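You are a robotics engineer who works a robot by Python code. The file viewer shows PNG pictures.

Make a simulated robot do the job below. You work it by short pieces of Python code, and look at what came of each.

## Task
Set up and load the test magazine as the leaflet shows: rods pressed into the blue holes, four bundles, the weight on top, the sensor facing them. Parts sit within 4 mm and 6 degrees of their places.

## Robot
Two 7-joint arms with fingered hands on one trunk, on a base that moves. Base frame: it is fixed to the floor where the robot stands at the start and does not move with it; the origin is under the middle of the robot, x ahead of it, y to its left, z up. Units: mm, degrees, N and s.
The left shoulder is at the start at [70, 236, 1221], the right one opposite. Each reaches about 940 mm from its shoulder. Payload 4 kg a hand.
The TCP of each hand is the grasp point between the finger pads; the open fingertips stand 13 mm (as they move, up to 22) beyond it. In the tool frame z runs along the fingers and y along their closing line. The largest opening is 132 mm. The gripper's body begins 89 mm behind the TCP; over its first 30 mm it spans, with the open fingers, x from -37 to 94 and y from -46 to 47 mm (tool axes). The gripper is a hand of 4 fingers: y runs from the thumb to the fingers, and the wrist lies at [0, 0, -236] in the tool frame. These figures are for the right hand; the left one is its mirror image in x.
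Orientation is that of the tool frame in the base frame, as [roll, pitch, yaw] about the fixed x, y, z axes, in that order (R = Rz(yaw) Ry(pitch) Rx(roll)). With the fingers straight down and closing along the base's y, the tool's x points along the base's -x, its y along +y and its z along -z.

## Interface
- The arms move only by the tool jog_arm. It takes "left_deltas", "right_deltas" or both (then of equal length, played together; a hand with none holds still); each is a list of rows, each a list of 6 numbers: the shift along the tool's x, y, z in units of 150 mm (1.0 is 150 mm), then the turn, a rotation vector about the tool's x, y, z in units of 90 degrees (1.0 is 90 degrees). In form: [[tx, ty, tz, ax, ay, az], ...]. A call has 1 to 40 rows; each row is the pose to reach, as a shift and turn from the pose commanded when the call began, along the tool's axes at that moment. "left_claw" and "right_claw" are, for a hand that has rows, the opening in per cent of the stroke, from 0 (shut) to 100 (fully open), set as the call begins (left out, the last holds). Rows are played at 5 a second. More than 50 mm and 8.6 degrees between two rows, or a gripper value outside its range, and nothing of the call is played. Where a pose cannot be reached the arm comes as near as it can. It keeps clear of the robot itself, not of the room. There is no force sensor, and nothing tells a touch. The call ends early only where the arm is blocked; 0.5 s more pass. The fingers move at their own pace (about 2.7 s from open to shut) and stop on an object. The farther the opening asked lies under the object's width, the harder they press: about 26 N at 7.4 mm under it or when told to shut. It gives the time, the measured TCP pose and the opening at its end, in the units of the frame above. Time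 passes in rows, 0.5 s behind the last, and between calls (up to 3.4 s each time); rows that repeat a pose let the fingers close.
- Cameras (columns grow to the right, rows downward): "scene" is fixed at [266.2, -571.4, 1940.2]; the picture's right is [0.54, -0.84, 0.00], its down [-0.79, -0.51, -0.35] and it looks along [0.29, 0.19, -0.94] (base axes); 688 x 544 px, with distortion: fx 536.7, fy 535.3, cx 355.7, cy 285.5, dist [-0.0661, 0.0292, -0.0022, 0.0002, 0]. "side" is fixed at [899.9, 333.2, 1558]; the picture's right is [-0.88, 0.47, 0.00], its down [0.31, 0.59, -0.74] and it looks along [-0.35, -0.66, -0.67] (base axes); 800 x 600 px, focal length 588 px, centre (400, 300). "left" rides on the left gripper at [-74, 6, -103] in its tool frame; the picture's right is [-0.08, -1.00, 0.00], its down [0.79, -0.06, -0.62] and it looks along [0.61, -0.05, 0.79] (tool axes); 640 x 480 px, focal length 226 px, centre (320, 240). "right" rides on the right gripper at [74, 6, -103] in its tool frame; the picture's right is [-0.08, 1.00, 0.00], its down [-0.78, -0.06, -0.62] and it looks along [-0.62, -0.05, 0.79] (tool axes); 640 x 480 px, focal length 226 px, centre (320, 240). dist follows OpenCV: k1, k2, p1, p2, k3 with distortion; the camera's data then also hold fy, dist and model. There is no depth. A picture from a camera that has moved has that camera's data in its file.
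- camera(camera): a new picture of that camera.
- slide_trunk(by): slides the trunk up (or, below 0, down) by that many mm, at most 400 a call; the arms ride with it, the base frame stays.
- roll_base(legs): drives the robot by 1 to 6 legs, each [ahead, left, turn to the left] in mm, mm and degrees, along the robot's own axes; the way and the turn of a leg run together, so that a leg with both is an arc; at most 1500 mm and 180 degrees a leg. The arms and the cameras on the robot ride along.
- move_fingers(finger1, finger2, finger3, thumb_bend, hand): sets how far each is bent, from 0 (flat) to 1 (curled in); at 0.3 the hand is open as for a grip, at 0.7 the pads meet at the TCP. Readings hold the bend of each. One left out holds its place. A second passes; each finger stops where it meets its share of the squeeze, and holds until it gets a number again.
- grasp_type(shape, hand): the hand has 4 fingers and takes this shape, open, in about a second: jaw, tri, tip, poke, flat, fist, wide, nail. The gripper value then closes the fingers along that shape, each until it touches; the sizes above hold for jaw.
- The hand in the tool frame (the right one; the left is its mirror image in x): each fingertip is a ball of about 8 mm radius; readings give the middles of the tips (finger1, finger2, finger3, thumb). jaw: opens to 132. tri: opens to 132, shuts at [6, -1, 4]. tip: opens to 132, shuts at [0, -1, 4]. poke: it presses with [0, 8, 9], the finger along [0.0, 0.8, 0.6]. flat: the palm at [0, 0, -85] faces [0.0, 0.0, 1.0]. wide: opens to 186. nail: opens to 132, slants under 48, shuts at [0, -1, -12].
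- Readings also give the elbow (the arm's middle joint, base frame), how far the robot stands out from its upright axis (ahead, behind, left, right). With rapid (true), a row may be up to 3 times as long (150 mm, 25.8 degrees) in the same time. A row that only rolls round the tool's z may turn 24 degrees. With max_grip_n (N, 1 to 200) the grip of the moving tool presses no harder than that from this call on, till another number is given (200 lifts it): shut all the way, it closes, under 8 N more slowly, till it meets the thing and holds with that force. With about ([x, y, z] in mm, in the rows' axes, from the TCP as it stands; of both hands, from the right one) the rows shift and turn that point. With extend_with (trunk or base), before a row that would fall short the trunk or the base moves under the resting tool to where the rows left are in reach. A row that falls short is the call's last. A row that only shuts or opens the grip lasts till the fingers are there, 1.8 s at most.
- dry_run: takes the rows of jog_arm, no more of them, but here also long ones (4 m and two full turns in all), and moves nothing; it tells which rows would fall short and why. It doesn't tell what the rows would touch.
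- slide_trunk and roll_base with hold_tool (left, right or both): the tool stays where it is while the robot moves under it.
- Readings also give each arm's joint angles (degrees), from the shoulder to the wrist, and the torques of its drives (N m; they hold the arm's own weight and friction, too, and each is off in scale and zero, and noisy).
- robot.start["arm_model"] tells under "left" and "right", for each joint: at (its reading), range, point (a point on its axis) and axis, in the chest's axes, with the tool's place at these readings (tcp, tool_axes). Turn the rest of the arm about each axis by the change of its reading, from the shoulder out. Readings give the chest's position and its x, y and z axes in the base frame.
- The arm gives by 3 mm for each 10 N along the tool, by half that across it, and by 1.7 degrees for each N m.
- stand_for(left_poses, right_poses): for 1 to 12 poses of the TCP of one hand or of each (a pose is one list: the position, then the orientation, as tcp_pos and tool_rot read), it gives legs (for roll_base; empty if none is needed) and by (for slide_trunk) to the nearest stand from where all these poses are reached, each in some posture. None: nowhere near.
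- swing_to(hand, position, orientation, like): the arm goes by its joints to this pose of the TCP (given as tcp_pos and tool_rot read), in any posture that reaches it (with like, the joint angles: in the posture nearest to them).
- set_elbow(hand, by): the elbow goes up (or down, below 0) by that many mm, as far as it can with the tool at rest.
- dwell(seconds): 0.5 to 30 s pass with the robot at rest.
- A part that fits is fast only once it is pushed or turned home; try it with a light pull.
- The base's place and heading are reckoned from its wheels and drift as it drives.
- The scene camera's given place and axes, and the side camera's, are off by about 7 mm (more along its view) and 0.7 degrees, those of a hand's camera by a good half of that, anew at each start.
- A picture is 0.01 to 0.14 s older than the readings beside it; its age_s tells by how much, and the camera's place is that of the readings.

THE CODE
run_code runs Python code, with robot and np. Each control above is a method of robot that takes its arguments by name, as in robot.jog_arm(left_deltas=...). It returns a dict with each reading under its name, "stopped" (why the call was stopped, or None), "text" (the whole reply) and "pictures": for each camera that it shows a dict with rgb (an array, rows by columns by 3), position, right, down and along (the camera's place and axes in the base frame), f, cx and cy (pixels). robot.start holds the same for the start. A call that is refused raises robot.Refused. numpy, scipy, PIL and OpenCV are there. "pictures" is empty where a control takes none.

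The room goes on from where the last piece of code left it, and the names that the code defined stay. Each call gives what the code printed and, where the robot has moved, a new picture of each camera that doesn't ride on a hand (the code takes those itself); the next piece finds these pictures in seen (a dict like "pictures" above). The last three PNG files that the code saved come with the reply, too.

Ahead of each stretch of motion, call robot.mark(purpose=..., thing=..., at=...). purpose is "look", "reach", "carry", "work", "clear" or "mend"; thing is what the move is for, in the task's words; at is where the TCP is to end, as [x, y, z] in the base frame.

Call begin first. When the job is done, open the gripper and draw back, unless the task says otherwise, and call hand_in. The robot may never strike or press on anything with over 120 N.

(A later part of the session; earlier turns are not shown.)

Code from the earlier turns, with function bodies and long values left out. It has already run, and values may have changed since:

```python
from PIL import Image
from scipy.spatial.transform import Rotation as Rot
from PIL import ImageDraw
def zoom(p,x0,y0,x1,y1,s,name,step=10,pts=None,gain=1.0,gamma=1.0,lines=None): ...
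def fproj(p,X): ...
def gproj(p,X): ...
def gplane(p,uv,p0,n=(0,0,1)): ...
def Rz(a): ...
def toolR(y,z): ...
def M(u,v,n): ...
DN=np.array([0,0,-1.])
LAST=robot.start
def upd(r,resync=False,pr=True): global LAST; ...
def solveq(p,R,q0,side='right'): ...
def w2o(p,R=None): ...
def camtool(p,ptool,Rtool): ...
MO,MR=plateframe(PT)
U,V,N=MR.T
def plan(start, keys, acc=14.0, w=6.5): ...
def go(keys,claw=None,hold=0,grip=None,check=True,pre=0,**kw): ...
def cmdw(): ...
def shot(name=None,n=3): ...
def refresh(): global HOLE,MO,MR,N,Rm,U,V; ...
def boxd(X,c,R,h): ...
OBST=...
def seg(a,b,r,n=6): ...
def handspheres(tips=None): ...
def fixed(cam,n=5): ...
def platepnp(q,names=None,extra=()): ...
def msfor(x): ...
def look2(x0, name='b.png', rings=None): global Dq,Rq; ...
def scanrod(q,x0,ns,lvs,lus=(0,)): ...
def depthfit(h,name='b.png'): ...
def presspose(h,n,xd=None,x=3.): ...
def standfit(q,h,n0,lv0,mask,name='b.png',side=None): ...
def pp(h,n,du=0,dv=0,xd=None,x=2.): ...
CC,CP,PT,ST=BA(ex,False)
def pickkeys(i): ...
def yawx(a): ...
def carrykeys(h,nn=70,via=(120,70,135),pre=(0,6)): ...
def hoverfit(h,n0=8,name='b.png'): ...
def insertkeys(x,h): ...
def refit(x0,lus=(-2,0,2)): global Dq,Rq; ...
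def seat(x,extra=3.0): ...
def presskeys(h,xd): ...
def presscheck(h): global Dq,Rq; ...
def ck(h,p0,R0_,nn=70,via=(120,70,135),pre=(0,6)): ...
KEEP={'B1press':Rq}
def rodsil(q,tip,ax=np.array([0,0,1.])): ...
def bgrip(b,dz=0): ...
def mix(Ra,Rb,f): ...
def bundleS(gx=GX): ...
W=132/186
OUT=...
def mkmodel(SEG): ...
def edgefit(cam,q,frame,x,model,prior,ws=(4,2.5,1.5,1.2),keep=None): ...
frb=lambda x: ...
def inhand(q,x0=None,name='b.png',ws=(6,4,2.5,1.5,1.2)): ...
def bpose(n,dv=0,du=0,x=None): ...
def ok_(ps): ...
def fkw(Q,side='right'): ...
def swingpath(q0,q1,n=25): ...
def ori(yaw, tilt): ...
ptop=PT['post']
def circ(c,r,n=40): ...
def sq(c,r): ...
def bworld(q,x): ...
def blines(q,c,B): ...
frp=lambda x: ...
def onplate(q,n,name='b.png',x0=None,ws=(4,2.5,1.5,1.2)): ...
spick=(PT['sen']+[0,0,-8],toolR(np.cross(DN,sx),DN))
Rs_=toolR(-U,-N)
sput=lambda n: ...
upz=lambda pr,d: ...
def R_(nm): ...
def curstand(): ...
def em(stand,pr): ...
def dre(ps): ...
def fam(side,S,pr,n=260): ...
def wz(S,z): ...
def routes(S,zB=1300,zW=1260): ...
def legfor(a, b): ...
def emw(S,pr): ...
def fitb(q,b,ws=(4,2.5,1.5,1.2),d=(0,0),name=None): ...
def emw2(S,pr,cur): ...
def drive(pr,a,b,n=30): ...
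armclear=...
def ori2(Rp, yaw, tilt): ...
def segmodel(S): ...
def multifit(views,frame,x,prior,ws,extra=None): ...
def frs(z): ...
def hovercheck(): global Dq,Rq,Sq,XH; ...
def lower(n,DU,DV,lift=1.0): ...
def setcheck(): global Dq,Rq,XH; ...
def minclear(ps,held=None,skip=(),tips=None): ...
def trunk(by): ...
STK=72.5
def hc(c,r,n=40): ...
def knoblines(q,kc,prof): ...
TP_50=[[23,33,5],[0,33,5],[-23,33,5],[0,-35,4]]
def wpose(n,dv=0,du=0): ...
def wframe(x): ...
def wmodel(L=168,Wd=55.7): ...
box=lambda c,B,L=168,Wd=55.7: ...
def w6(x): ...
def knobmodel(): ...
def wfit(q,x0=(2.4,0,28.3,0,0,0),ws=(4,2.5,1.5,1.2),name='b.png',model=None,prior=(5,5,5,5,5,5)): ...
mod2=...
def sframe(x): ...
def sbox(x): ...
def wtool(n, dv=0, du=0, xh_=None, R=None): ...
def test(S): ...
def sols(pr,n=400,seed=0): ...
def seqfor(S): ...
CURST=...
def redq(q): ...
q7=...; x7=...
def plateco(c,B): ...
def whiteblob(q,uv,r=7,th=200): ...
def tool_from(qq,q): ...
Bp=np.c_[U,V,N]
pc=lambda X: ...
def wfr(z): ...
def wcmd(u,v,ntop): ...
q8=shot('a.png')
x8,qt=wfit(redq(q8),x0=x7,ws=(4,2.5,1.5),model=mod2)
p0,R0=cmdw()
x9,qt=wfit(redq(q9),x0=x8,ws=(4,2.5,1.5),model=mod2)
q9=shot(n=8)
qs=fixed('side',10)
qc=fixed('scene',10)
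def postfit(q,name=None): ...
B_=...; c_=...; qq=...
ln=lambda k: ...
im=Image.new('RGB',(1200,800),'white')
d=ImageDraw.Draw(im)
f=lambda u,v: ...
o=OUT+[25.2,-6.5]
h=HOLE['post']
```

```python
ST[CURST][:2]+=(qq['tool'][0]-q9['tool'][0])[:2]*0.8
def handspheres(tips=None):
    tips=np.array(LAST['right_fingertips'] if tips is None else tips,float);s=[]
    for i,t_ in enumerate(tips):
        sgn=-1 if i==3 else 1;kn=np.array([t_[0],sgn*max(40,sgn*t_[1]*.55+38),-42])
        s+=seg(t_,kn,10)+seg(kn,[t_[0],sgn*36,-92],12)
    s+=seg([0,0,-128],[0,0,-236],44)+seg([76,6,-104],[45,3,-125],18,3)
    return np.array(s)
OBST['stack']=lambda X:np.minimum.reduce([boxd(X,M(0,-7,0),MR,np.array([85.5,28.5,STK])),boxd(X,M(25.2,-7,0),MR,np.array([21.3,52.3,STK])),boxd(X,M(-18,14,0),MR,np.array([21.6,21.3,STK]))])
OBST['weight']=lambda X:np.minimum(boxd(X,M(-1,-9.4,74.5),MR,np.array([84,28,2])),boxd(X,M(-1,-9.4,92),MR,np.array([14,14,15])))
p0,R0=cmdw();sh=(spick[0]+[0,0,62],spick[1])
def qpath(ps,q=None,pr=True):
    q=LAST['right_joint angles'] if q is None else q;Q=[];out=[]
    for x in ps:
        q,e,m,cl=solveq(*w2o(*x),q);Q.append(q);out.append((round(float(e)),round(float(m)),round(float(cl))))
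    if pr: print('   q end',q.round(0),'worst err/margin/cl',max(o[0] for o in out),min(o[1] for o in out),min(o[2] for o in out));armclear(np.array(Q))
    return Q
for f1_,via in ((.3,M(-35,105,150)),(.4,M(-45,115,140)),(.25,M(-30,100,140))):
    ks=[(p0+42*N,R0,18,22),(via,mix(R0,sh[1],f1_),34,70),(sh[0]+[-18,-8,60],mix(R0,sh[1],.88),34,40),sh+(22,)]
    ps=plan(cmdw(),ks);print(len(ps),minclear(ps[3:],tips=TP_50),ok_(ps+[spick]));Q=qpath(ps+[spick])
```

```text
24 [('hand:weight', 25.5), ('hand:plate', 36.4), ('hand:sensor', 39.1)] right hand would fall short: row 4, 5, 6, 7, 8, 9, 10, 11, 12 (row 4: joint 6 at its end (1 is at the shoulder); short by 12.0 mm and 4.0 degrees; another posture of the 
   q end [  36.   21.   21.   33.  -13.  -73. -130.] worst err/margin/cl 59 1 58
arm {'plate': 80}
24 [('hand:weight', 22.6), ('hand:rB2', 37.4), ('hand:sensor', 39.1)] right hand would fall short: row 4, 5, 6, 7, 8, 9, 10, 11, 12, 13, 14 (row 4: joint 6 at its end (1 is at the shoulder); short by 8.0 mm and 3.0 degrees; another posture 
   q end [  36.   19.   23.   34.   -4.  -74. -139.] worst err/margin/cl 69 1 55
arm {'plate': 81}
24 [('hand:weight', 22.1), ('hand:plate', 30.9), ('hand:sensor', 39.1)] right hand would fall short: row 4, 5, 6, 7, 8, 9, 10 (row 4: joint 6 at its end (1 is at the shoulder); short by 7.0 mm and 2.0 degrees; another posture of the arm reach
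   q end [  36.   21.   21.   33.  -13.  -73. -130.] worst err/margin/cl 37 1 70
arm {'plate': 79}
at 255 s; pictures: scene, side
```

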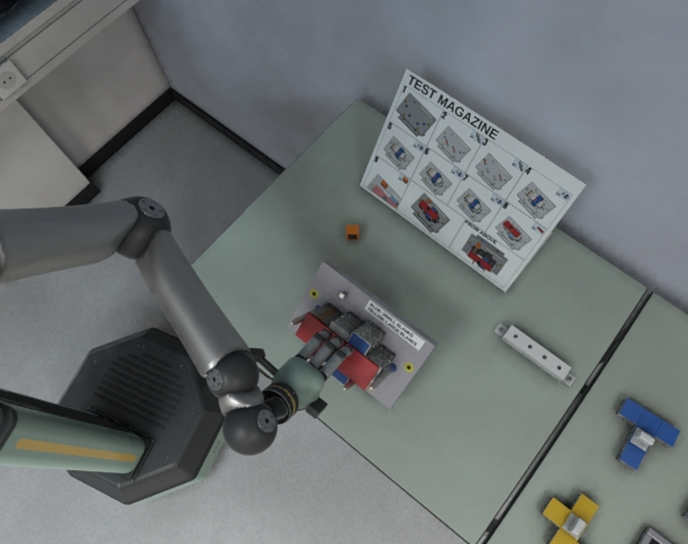

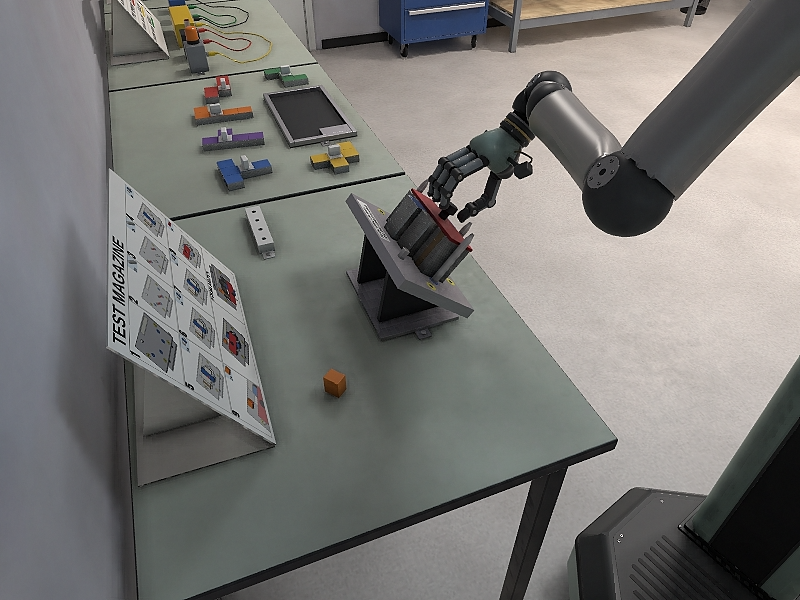

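```python
print(pc(p0), pc(sh[0]))
def slerp2(Ra,Rb,ft,fy):
    # tilt (tool z) and spin blended separately
    za,zb=Ra[:,2],Rb[:,2];ax=np.cross(za,zb);an=np.arctan2(np.linalg.norm(ax),za@zb);ax/=np.linalg.norm(ax)
    Rf=Rot.from_rotvec(ax*an).as_matrix()@Ra;sp=np.arctan2(Rf[:,1]@Rb[:,0],Rf[:,0]@Rb[:,0])
    return Rot.from_rotvec(ax*an*ft).as_matrix()@Ra@Rot.from_rotvec([0,0,sp*fy]).as_matrix()
res=[]
for a,ft,fy,b in ((M(2,12,136),.05,.2,M(-40,115,118)),(M(2,12,136),.2,.25,M(-30,125,118)),(M(2,12,136),.2,.3,M(-55,125,105)),(M(2,12,136),.1,.3,M(-60,115,105)),(M(2,12,136),.3,.3,M(-30,135,110))):
    ks=[(p0+24*N,R0,16,12),(a,R0,22,20),(b,slerp2(R0,sh[1],ft,fy),34,70),(sh[0]+[-25,-15,62],slerp2(R0,sh[1],.8,.85),34,45),sh+(22,)]
    ps=plan(cmdw(),ks);print(len(ps),minclear(ps[2:],tips=TP_50),ok_(ps+[spick]));Q=qpath(ps+[spick]);res.append(ks)
```

```text
[  1.44 -11.27 106.68] [-175.4   142.21 -141.12]
25 [('hand:weight', 8.9), ('hand:rB2', 26.7), ('hand:plate', 33.0)] OK
   q end [  36.   22.   19.   31.  -18.  -72. -125.] worst err/margin/cl 0 4 60
arm {'plate': 79}
25 [('hand:weight', 9.8), ('hand:rB2', 26.7), ('hand:stack', 38.2)] OK
   q end [  36.   22.   19.   31.  -18.  -72. -124.] worst err/margin/cl 0 4 64
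arm {'plate': 79}
25 [('hand:weight', 4.9), ('hand:rB2', 26.6), ('hand:stack', 31.8)] OK
   q end [  36.   23.   19.   31.  -18.  -72. -124.] worst err/margin/cl 0 4 55
arm {'plate': 79}
25 [('hand:weight', 3.4), ('hand:rB2', 26.6), ('hand:stack', 28.7)] OK
   q end [  36.   22.   19.   31.  -18.  -72. -125.] worst err/margin/cl 0 4 52
arm {'plate': 79}
25 [('hand:weight', 7.6), ('hand:rB2', 26.7), ('hand:stack', 35.9)] OK
   q end [  36.   23.   19.   31.  -19.  -72. -124.] worst err/margin/cl 0 4 68
arm {'plate': 79}
at 255 s; pictures: scene, side
```

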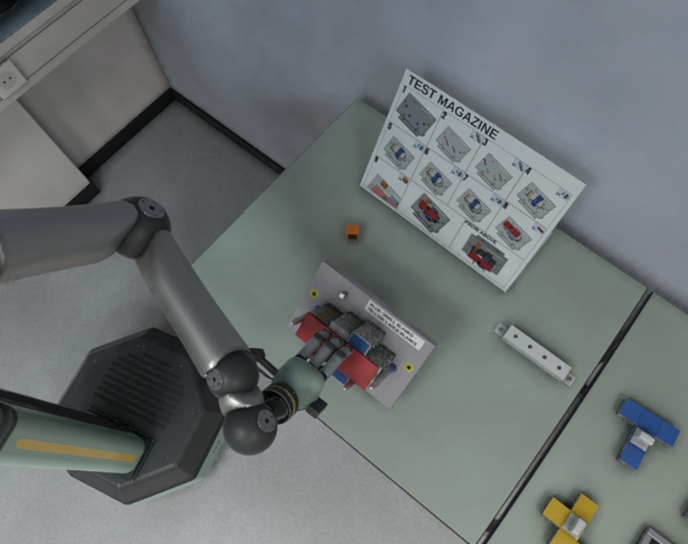

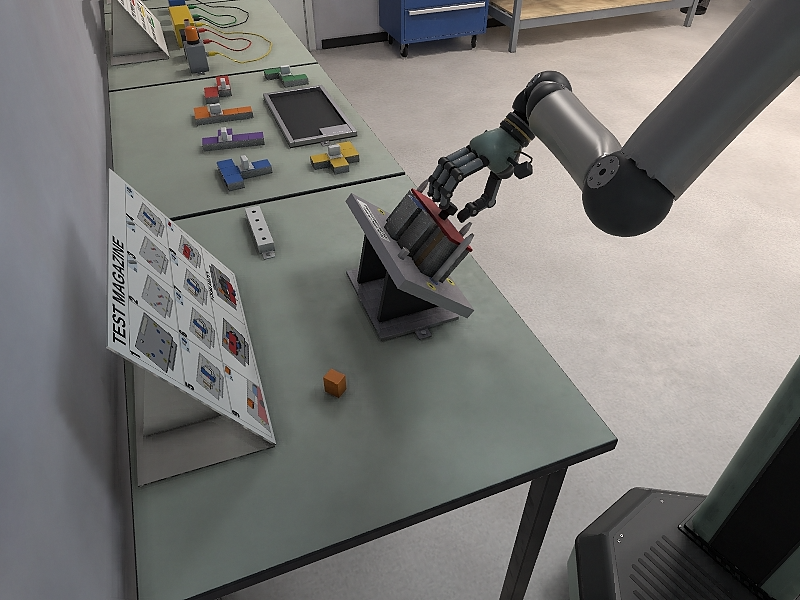

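```python
ks=[(p0+27*N,R0,16,12),(M(2,18,144),R0,22,20),(M(-30,128,120),slerp2(R0,sh[1],.2,.25),34,70),(sh[0]+[-25,-15,62],slerp2(R0,sh[1],.8,.85),34,45),sh+(22,)]
ps=plan(cmdw(),ks);mc_=minclear(ps[3:],tips=TP_50);o=ok_(ps+[spick]);print(len(ps),mc_,o);Q=qpath(ps+[spick])
TP_tip=[[23,103,-8],[0,21,5],[-23,103,-8],[0,-22,4]]
SH=np.array([[a,b,c,4] for a in(-7,7) for b in(-11,11) for c in(-5,8,22)],float)
kb=[(spick[0]+[-12,-5,110],spick[1],24,50),(M(-100,115,75),slerp2(spick[1],Rs_,.6,.6),30,50),sput(70)+(22,20),sput(45)+(12,)]
pb=plan(spick,kb);print(len(pb),minclear(pb[2:],SH,skip=('sensor',),tips=TP_tip),ok_(ps[1::3]+[spick]+pb+[sput(0)]));qpath(pb+[sput(0)],Q[-1])
print(minclear([sput(0)],tips=TP_tip,skip=('post',)),minclear([sh],tips=[[23,103,-8],[0,74,5],[-23,103,-8],[0,-76,4]]))
if o=='OK' and mc_[0][1]>12:
    robot.mark(purpose='reach',thing='sensor',at=[float(x) for x in spick[0].round(1)])
    r=go(ks)
    if r is not None and not r['stopped']:
        upd(robot.grasp_type(shape='tip',hand='right'))
        qa=shot('a.png')
```

```text
25 [('hand:weight', 16.0), ('hand:sensor', 39.1), ('hand:plate', 41.2)] OK
   q end [  36.   23.   19.   31.  -18.  -72. -124.] worst err/margin/cl 0 3 64
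arm {'plate': 79}
17 [('hand:stack', 12.3), ('held:stack', 14.8), ('held:plate', 25.5)] OK
   q end [  45.  -10.  109.  109.  -24.  -88. -163.] worst err/margin/cl 0 5 39
arm {'plate': 83, 'rB2': 84, 'rB1': 64, 'stack': 79, 'weight': 64}
[('hand:stack', 7.7), ('hand:plate', 10.0), ('hand:rB1', 15.7)] [('hand:plate', 58.8), ('hand:sensor', 59.4), ('hand:table', 70.7)]
rows 25
t 260.0 stopped None tcp [708.7, -261.2, 907.2] [180.0, 0.1, -147.8] gap 49.6 q [31.5, 19.6, 26.3, 50.5, -24.0, -86.6, -121.3]
   tips [[23.2, 32.1, 6.2], [0.2, 32.9, 5.4], [-23.5, 31.8, 4.3], [0.2, -35.1, 3.3]] tau [12.53, 9.96, -0.25, 8.74, 0.07, 0.13, 0.02] base [52.9, 164.2, 9.4] chest [57.3, 165.3, 1457.2]
   off [ 1.4 -1.3 -1. ] [ 0.1 -0.1 -0.3]
t 260.9 stopped None tcp [708.9, -261.1, 907.0] [-179.9, 0.1, -147.8] gap 131.1 q [31.5, 19.5, 26.3, 50.5, -24.0, -86.5, -121.2]
   tips [[23.3, 97.6, -6.3], [-0.4, 72.6, 6.1], [-22.5, 96.7, -8.7], [-0.5, -72.7, 3.7]] tau [12.56, 10.28, -0.73, 9.17, 0.16, 0.07, 0.11] base [52.9, 164.2, 9.4] chest [57.2, 165.3, 1457.2]
tool-cmd (tool axes) [-1.14 -1.63  1.17] [-0.01 -0.07  0.47]
at 261 s; pictures: scene, side, a.png
```

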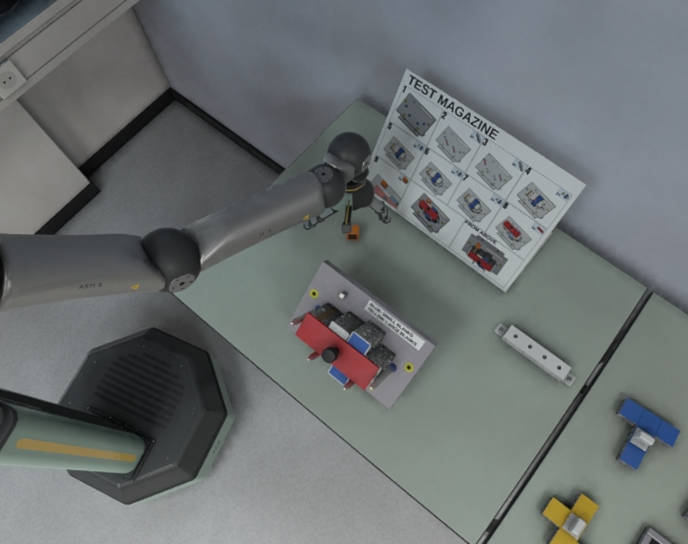

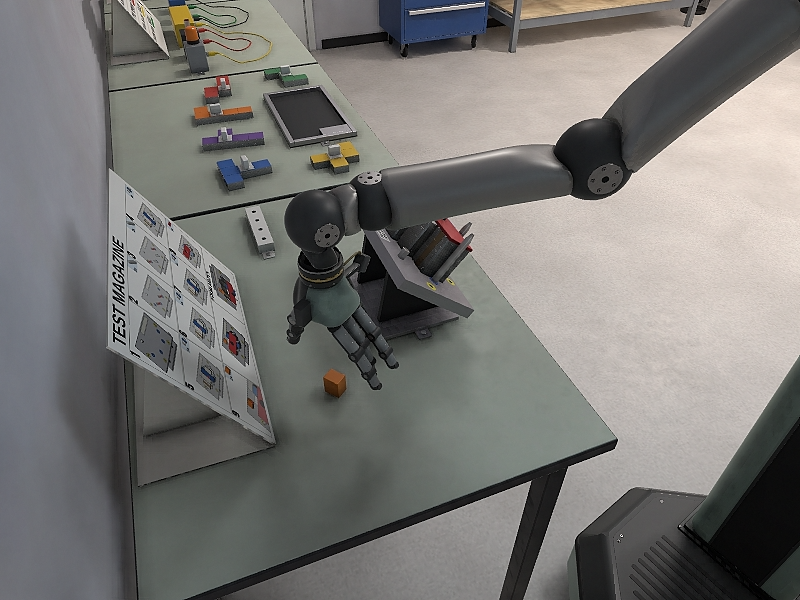

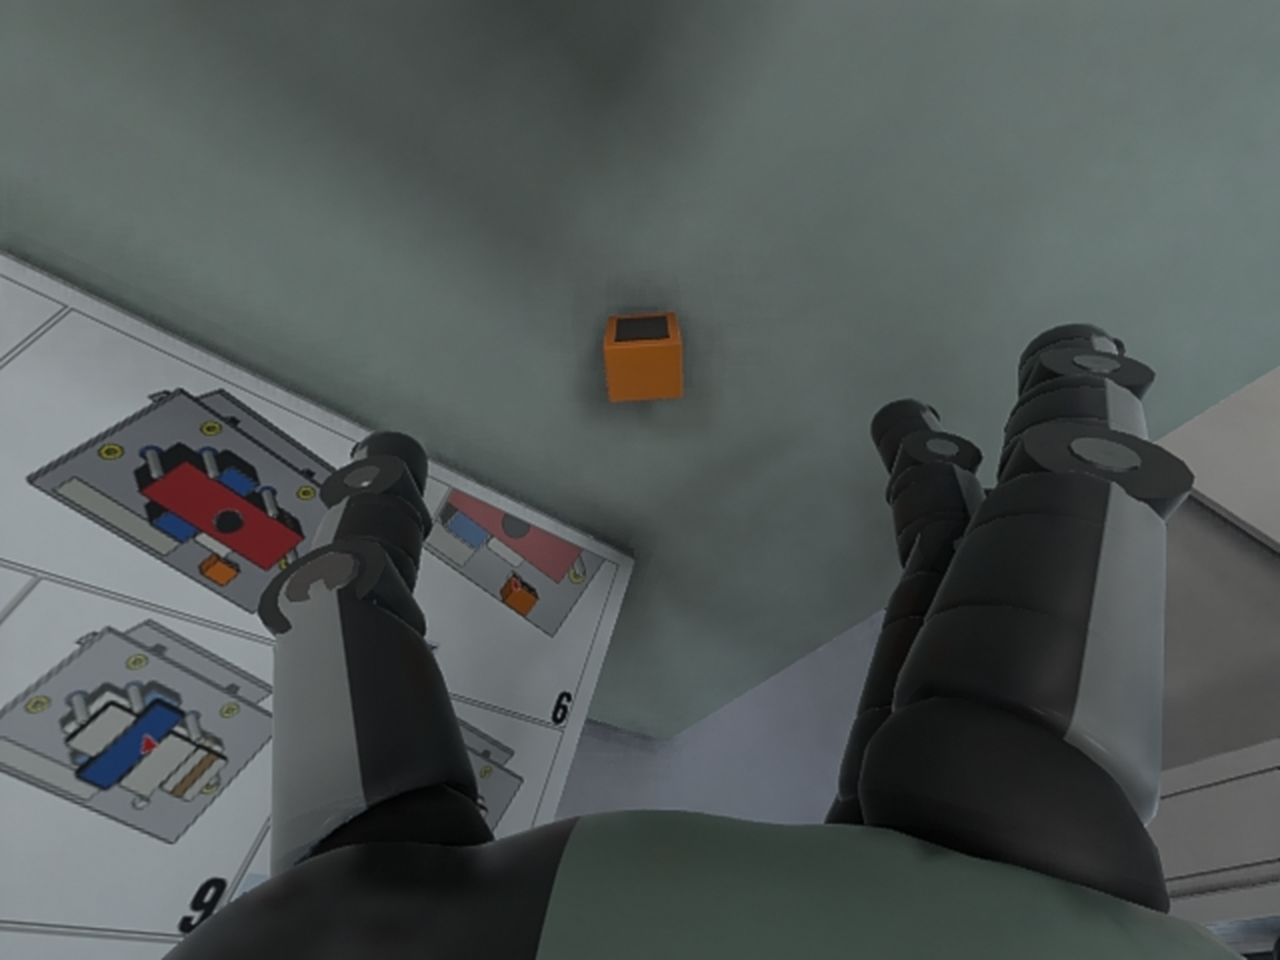

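```python
KEEP['shover']=qa=shot(n=8);qs=fixed('side',8)
def orq(q):
    f=q['f32'];rd=(f[...,0]-f[...,2])*2+100
    g=dict(q);g['f32']=np.dstack([rd,rd,rd]).astype(np.float32);return g
def sedges(dim):
    d,w_,h=dim[0]/2,dim[1]/2,dim[2];e=1.5
    E={'tf':((d,-w_+e,h),(d,w_-e,h)),'tb':((-d,-w_+e,h),(-d,w_-e,h)),'tl':((-d+e,w_,h),(d-e,w_,h)),'tr':((-d+e,-w_,h),(d-e,-w_,h)),
       'bf':((d,-w_+e,0),(d,w_-e,0)),'bb':((-d,-w_+e,0),(-d,w_-e,0)),'bl':((-d+e,w_,0),(d-e,w_,0)),'br':((-d+e,-w_,0),(d-e,-w_,0)),
       'fl':((d,w_,e),(d,w_,h-e)),'fr':((d,-w_,e),(d,-w_,h-e)),'kl':((-d,w_,e),(-d,w_,h-e)),'kr':((-d,-w_,e),(-d,-w_,h-e))}
    return E
def smod(names,dim=(20,28,34)): E=sedges(dim);return segmodel([E[n] for n in names])
def sfr(z): return np.array([z[0],z[1],z[3]]),Rz(z[2])
def sfrs(z): return np.array([z[0],z[1],z[3]]),Rz(z[2])@np.diag([z[4]/20,z[5]/28,z[6]/34])
xs=multifit([(orq(qa),smod(['tb','tl','tr','bf','fl','fr'])),(qa,smod(['tf']))],sfrs,[708.3,-255,-147.3,821,20,28,34],np.array([5,5,3,.3,1,1,1]),(3,2,1.5,1.2));print(xs)
def sboxp(c,B,dim=(20,28,34)):
    d,w_,h=dim[0]/2,dim[1]/2,dim[2]
    b=np.array([[d,-w_,0],[d,w_,0],[-d,w_,0],[-d,-w_,0],[d,-w_,0]]);t=b+[0,0,h]
    return [c+l@B.T for l in [b,t]+[np.array([b[i],t[i]]) for i in range(4)]]
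zoom(qa,290,145,355,210,15,'a.png',gain=2,step=5,lines=[gproj(qa,l) for l in sboxp(*sfrs(xs))])
zoom(qa,290,145,355,210,15,'b.png',gain=2,step=5)
zoom(qa,0,180,330,330,4,'c.png',gain=2,step=0)
xs2=multifit([(orq(qs),smod(['tf','tl','kl','bb','br','fr']))],sfrs,xs,np.array([5,5,3,.3,1,1,1]),(2,1.5,1.2));print(xs2)
```

```text
tool-cmd (tool axes) [-1.14 -1.63  1.17] [-0.01 -0.07  0.47]
   res by edge [-0.0, -0.66, 0.29, 0.01, -0.07, 0.09]
   res by edge [0.11]
[ 709.53 -254.23 -147.85  821.     23.35   27.4    30.27]
   res by edge [0.01, -0.0, -0.0, 0.01, -0.01, 0.01]
[ 708.37 -254.96 -147.72  821.     20.92   26.88   33.63]
at 261 s; pictures: a.png, b.png, c.png
```

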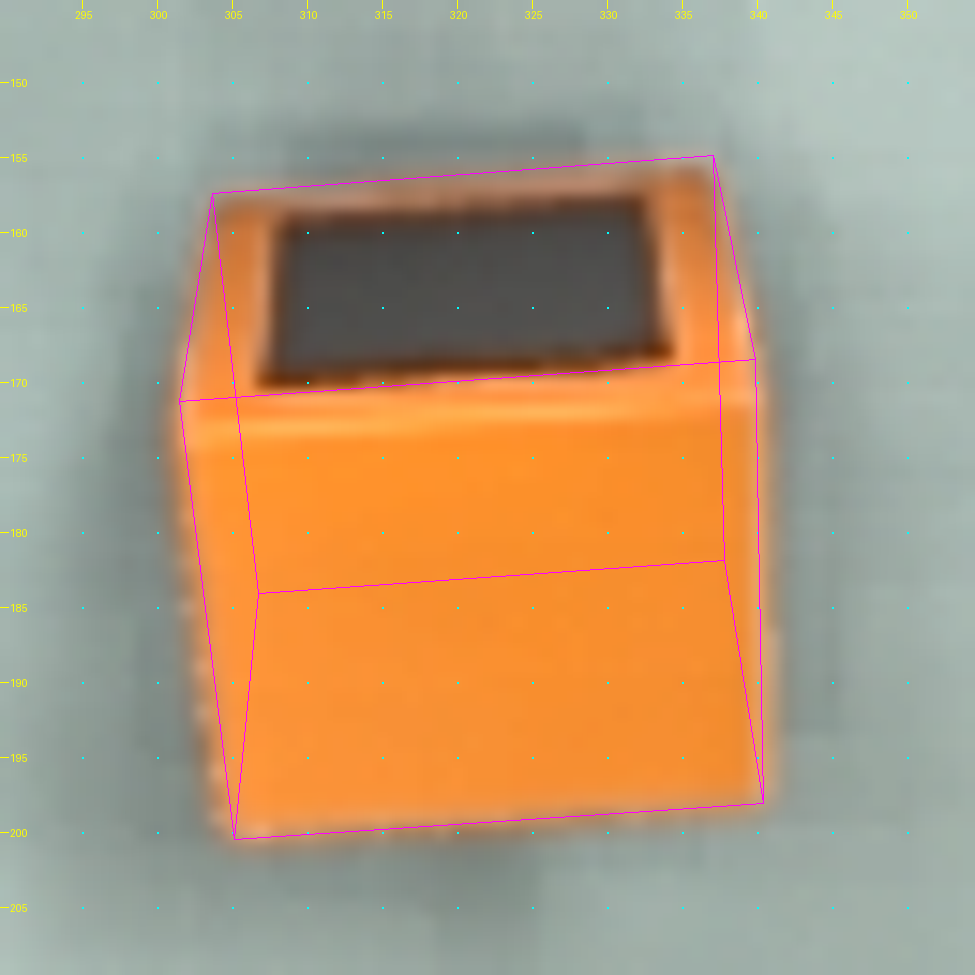

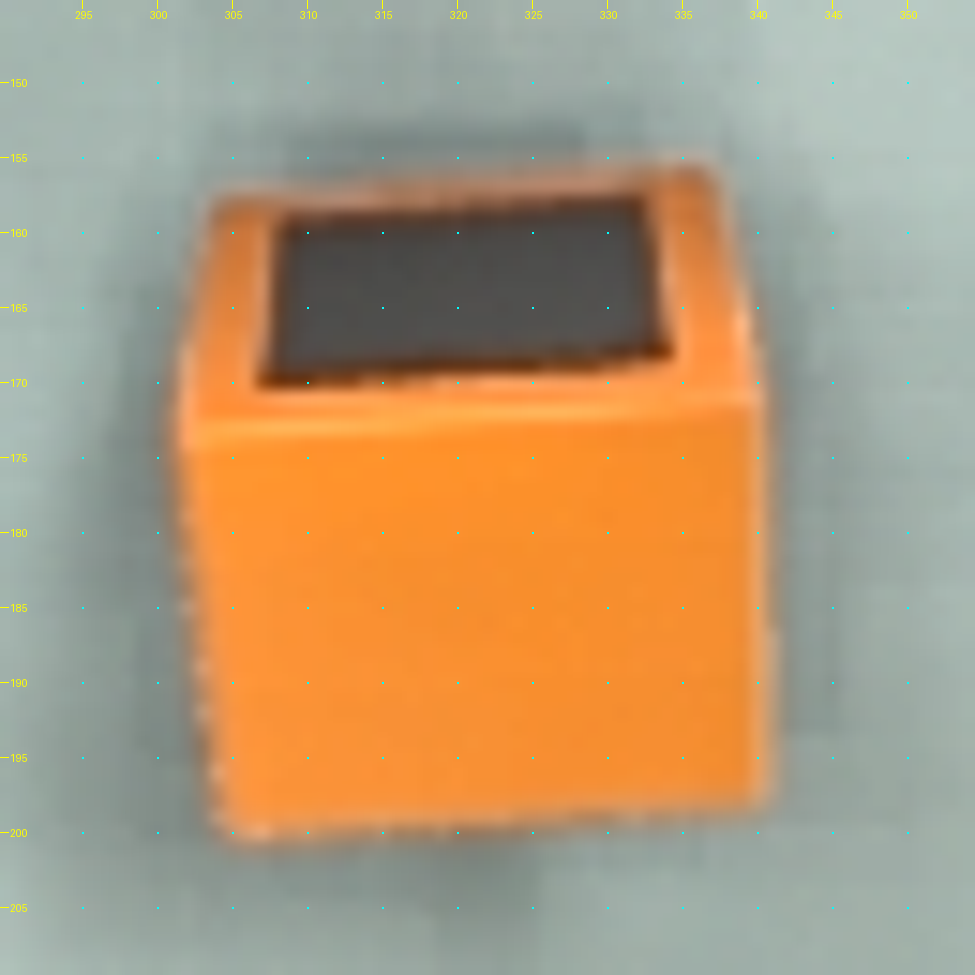

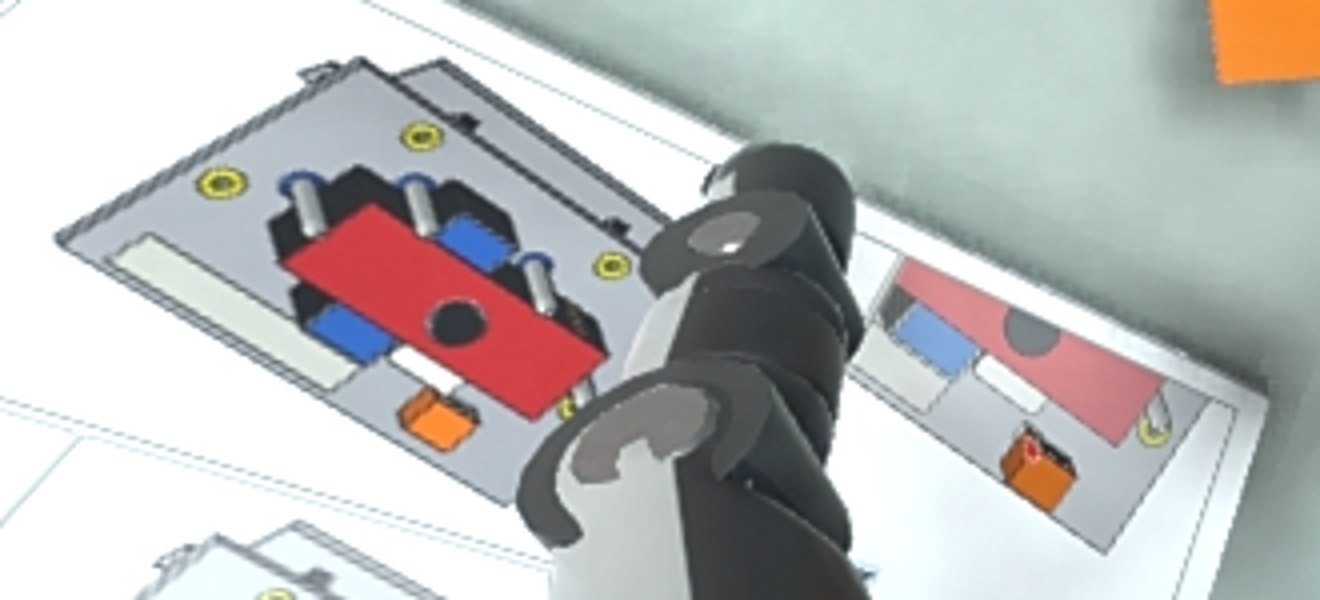

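```python
def ridge(q,xs_,y0,y1,ch=2):
    f=q['f32'];out=[]
    for x in xs_:
        col=f[y0:y1,x-1:x+2,1].mean(1);i=int(col[1:-1].argmax())+1;a,b,c=col[i-1:i+2];out.append((x,y0+i+0.5*(a-c)/(a-2*b+c)))
    return np.array(out)
rg=ridge(qa,range(305,330,3),171,177);print(rg.round(2).T)
def exf(q,rg,fr):
    def f(z):
        c,B=fr(z);a,b=fproj(q,c+np.array([[9.7,-12,33.7],[9.7,12,33.7]])@B.T);t=(b-a)/np.linalg.norm(b-a);return ((rg-a)@np.array([t[1],-t[0]]))
    return f
for h in (33,34,35):
    xs=multifit([(orq(qa),smod(['tb','tl','tr','bf']))],sfrs,[709.3,-254.5,-147.8,821,21,28,h],np.array([5,5,3,2,3,1,.01]),(2,1.5,1.2),extra=exf(qa,rg,sfrs));print(xs)
xs=multifit([(orq(qa),smod(['tb','tl','tr','bf']))],sfrs,[709.3,-254.5,-147.8,821,21,28,34],np.array([5,5,3,.5,3,1,.3]),(2,1.5,1.2),extra=exf(qa,rg,sfrs));print(xs)
zoom(qa,290,145,355,210,15,'a.png',gain=2,step=5,lines=[gproj(qa,l) for l in sboxp(*sfrs(xs))])
```

```text
[[305.   308.   311.   314.   317.   320.   323.   326.   329.  ]
 [173.2  173.07 172.95 172.85 172.41 172.08 172.02 171.96 171.87]]
   res by edge [0.0, -0.01, 0.01, 0.06]
[ 706.89 -255.86 -148.22  826.68   20.69   26.68   33.  ]
   res by edge [0.0, 0.01, -0.01, 0.08]
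[ 708.52 -254.93 -148.26  821.6    21.25   27.42   34.  ]
   res by edge [0.01, -0.01, -0.01, -0.01]
[ 709.93 -254.13 -148.24  817.11   21.68   28.03   35.  ]
   res by edge [0.0, 0.0, -0.01, 0.09]
[ 708.71 -254.82 -148.24  821.03   21.31   27.5    34.09]
at 261 s; pictures: a.png
```

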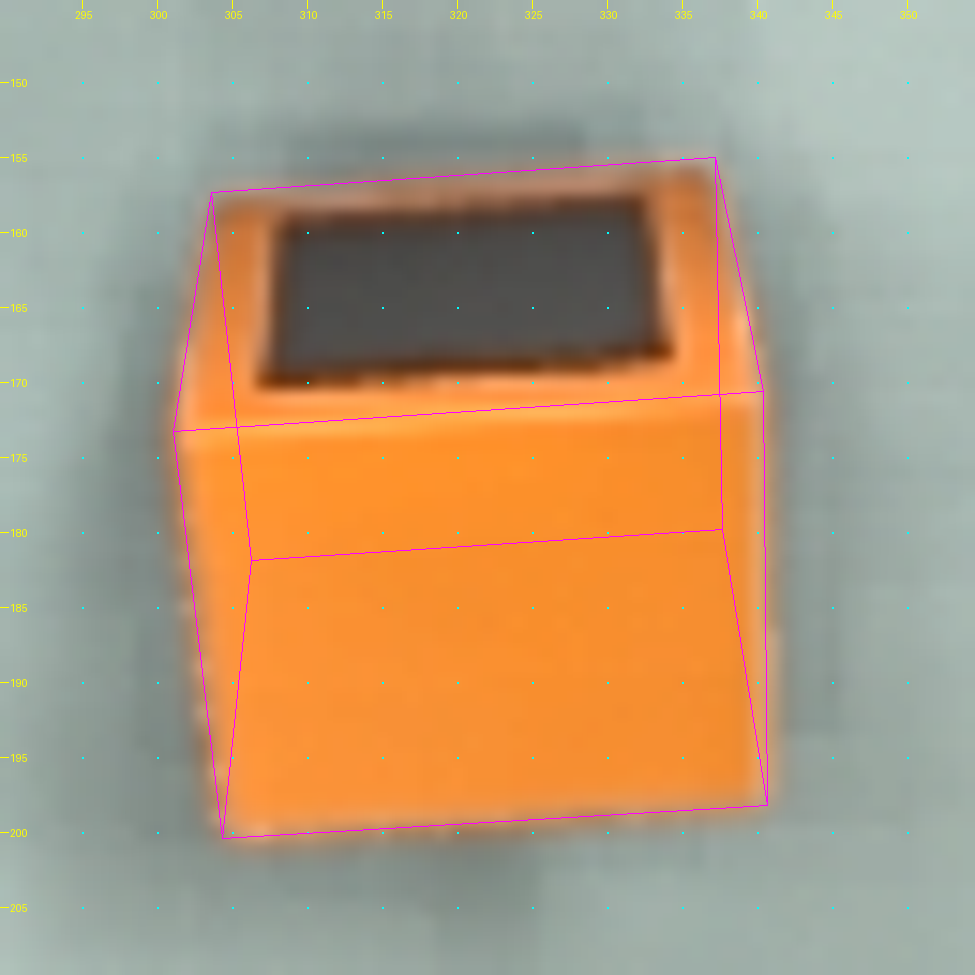

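```python
SD=(21.4,27.6,34.0)
Rsp=toolR(np.cross(DN,Rz(-148.1)[:,0]),DN);print(Rsp)
psp=np.array([xs[0],xs[1],848.0])-Rsp@[0,-0.8,0]
pc0,Rc0=cmdw();pt,Rt_=qa['tool']
tgt=(psp+(pc0-pt)*0.7,Rsp@Rt_.T@Rc0)
r=go([(tgt[0]+[0,0,25],tgt[1],14,10),tgt+(9,)],claw=42,hold=1)
qb=shot('a.png',n=6)
def intool(q):
    qt=camtool(q,*q['tool']);qt['f32']=q['f32'];qt['rgb']=q['rgb'];return qt
c,B=sfr(xs);print('pred in tool',qb['tool'][1].T@(c-qb['tool'][0]))
zoom(qb,280,185,365,265,12,'b.png',gain=2,step=5,lines=[gproj(qb,l) for l in sboxp(c,B,SD)])
```

```text
[[-0.85 -0.53  0.  ]
 [-0.53  0.85  0.  ]
 [-0.    0.   -1.  ]]
rows 7
t 263.5 stopped None tcp [705.8, -261.0, 846.7] [-179.9, 0.1, -147.8] gap 41.8 q [34.5, 22.1, 20.2, 35.0, -19.9, -73.7, -122.8]
   tips [[22.9, 102.2, -11.5], [-0.2, 27.3, 5.2], [-22.6, 101.0, -11.4], [-0.1, -30.8, 3.3]] tau [12.6, 10.01, -0.04, 8.27, 0.06, -0.02, 0.0] base [52.9, 164.2, 9.4] chest [57.3, 165.2, 1457.2]
   off [-0.2 -2.3 -2.1] [ 0.  -0.2  0. ]
tool-cmd (tool axes) [ 0.61 -1.64  2.  ] [-0.02 -0.09 -0.01]
pred in tool [-1.4  -0.3  25.79]
at 264 s; pictures: scene, side, a.png, b.png
```

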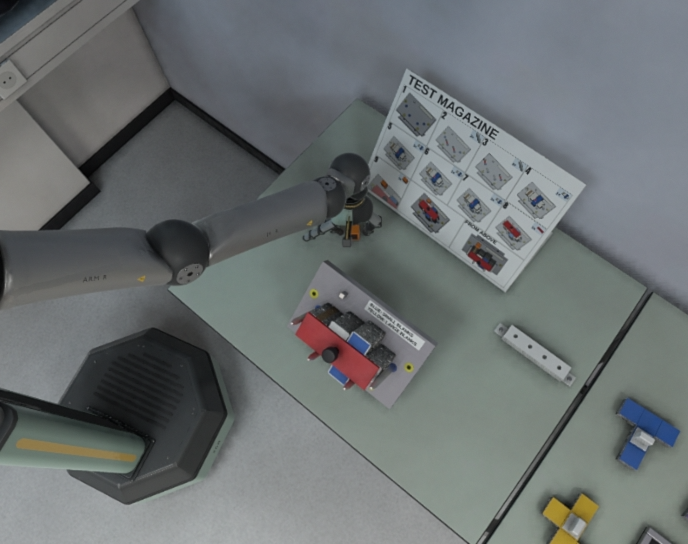

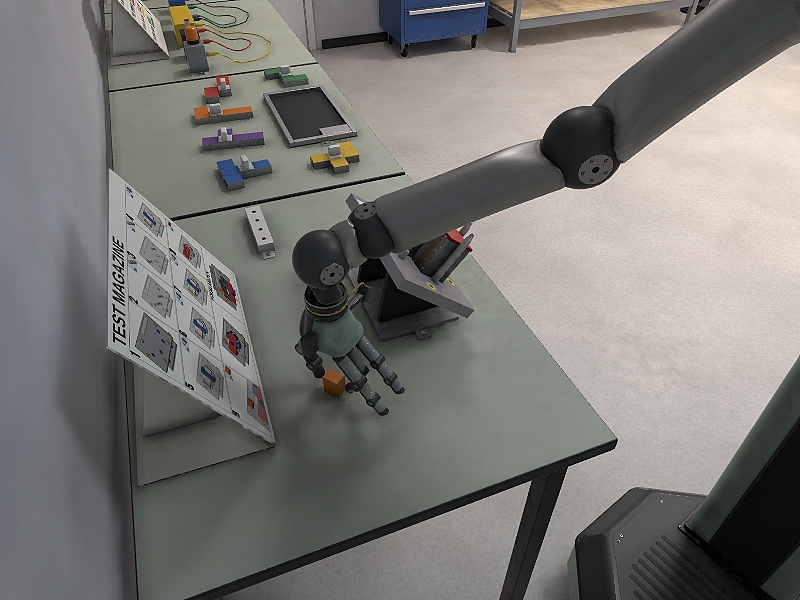

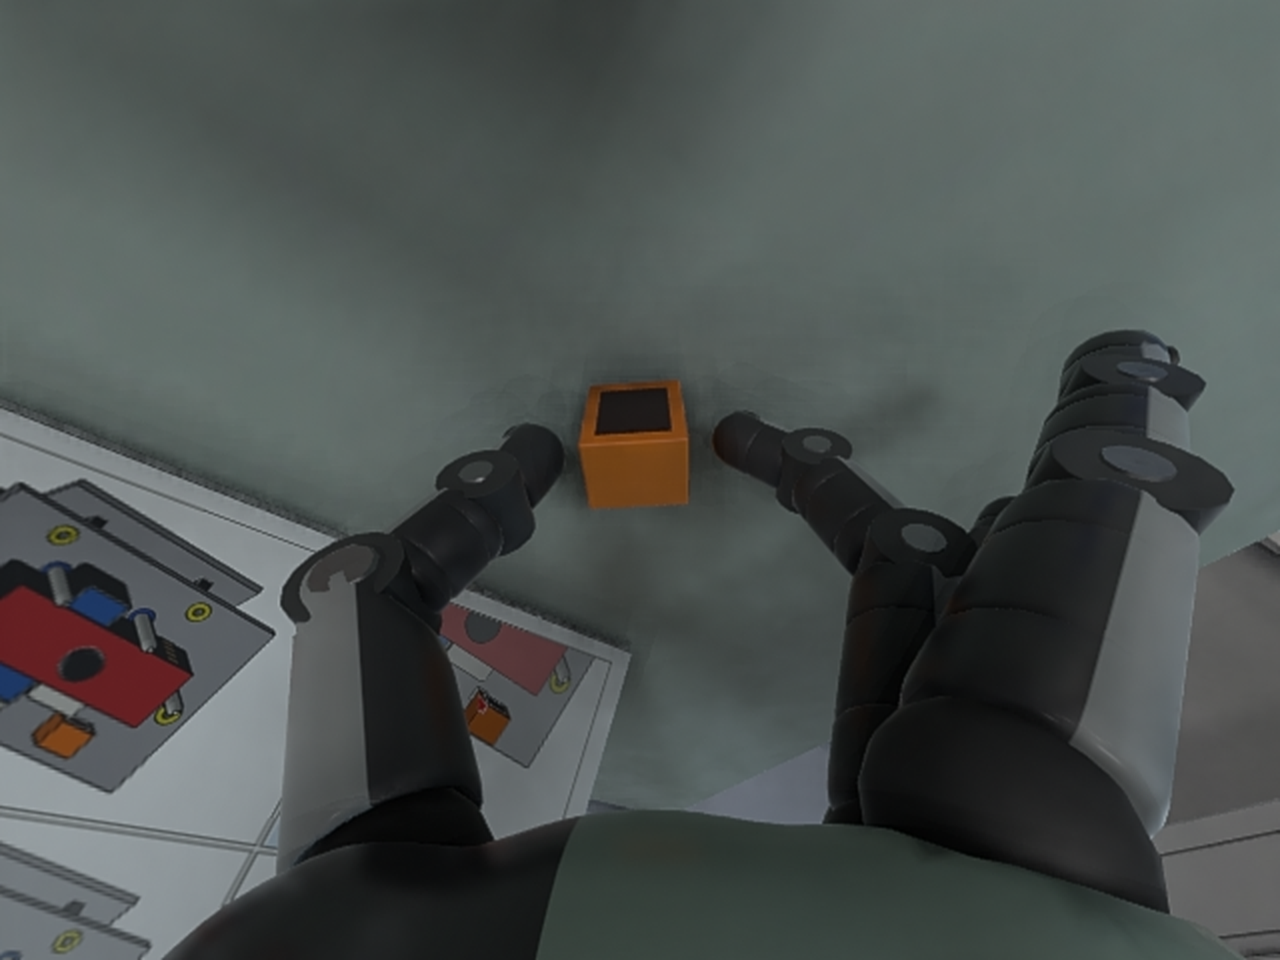

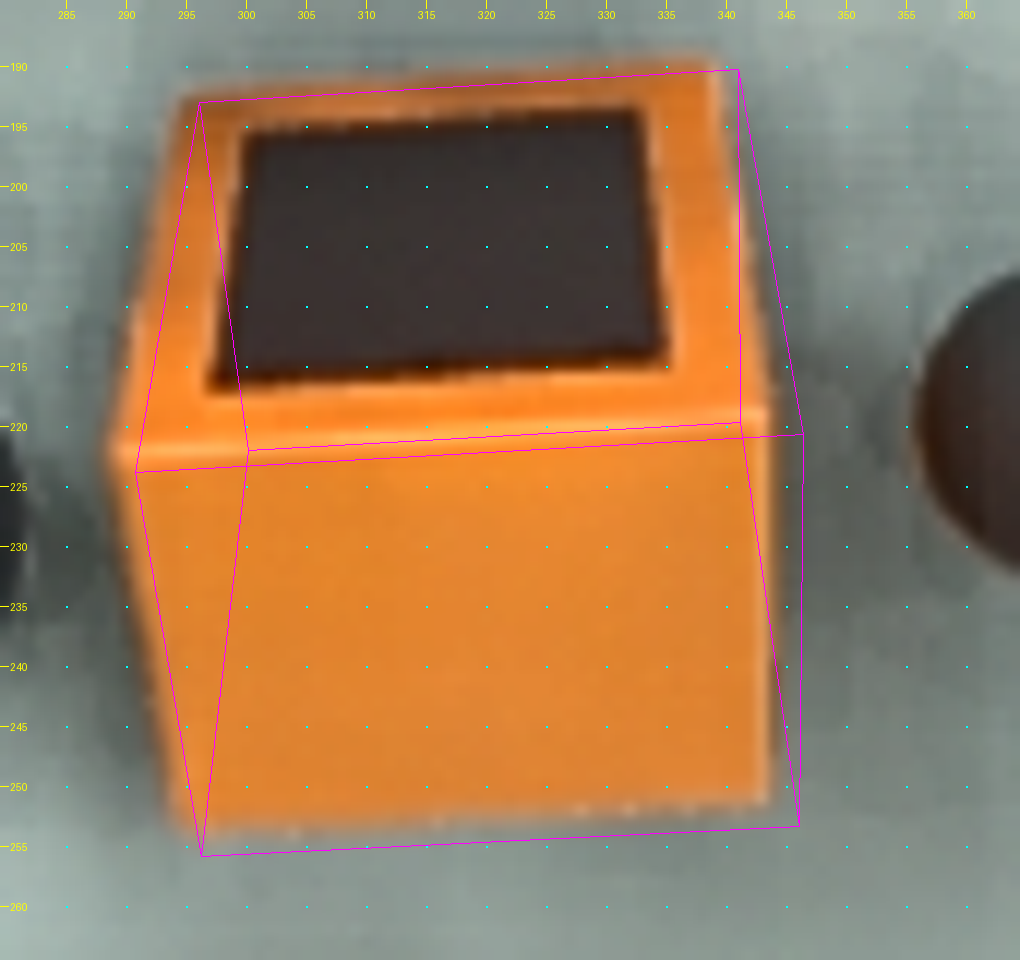

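```python
KEEP['spick']=qb
def ridge2(q,a,b,n=10,w=3):
    out=[]
    for f in np.linspace(.12,.88,n):
        p=a+(b-a)*f;x=int(round(p[0]));y0=int(round(p[1]))-w
        col=q['f32'][y0:y0+2*w+1,x-1:x+2,1].mean(1);i=int(col[1:-1].argmax())+1;A,B_,C=col[i-1:i+2];out.append((x,y0+i+0.5*(A-C)/min(A-2*B_+C,-1e-3)))
    return np.array(out)
rgb_=ridge2(qb,np.array([290,222.]),np.array([343,219.]))
xb=multifit([(orq(qb),smod(['tb','tl','tr','bf','fl','fr']))],sfrs,[xs[0]-0.1,xs[1]-1.4,-148.1,821,21.4,27.6,34],np.array([5,5,3,.5,3,1,.5]),(2,1.5,1.2),extra=exf(qb,rgb_,sfrs));print(xb)
c,B=sfr(xb);print('in tool',qb['tool'][1].T@(c-qb['tool'][0]))
# window rectangle in the sensor's frame
def winfr(z): return c+B@[z[0],z[1],z[2]],B@np.diag([1,z[3]/20,z[4]/24])
wm=segmodel([((0,-8.5,12),(0,8.5,12)),((0,-8.5,-12),(0,8.5,-12)),((0,10,-10),(0,10,10)),((0,-10,-10),(0,-10,10))])
xwn=multifit([(qb,wm)],winfr,[xb[4]/2+.2,0,17,20,24],np.array([.05,2,3,3,5]),(2.5,1.5,1.2));print(xwn)
cw_,Bw_=winfr(xwn)
zoom(qb,280,185,365,265,12,'b.png',gain=2,step=5,lines=[gproj(qb,l) for l in sboxp(c,B,xb[4:7])]+[gproj(qb,cw_+np.array([[0,-10,12],[0,10,12],[0,10,-12],[0,-10,-12],[0,-10,12]])@Bw_.T)])
r=go([(cmdw()[0],cmdw()[1],3)],claw=0,grip=18,hold=4)
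qc_=shot('a.png',n=4)
```

```text
res by edge [0.0, -0.0, -0.01, -0.0, -0.0, 0.0]
[ 708.73 -256.09 -148.31  820.92   21.17   27.32   33.23]
in tool [-0.74 -1.39 25.89]
   res by edge [0.01, -0.03, -0.0, -0.0]
[10.78  0.08 17.13 19.7  24.35]
rows 5
t 266.0 stopped None tcp [705.7, -260.9, 846.9] [-179.9, 0.0, -147.8] gap 24.2 q [34.4, 22.0, 20.3, 35.1, -20.0, -73.8, -122.8]
   tips [[22.7, 83.7, 1.5], [-0.2, 17.3, 5.2], [-22.5, 85.2, 1.3], [0.0, -22.7, 3.0]] tau [12.88, 10.52, -0.01, 8.64, 0.12, -0.03, -0.01] base [52.9, 164.2, 9.4] chest [57.4, 165.2, 1457.2]
   off [-0.3 -2.2 -1.9] [-0.  -0.1  0. ]
tool-cmd (tool axes) [ 0.65 -1.49  1.81] [-0.03 -0.08 -0.01]
at 266 s; pictures: scene, side, b.png, a.png
```

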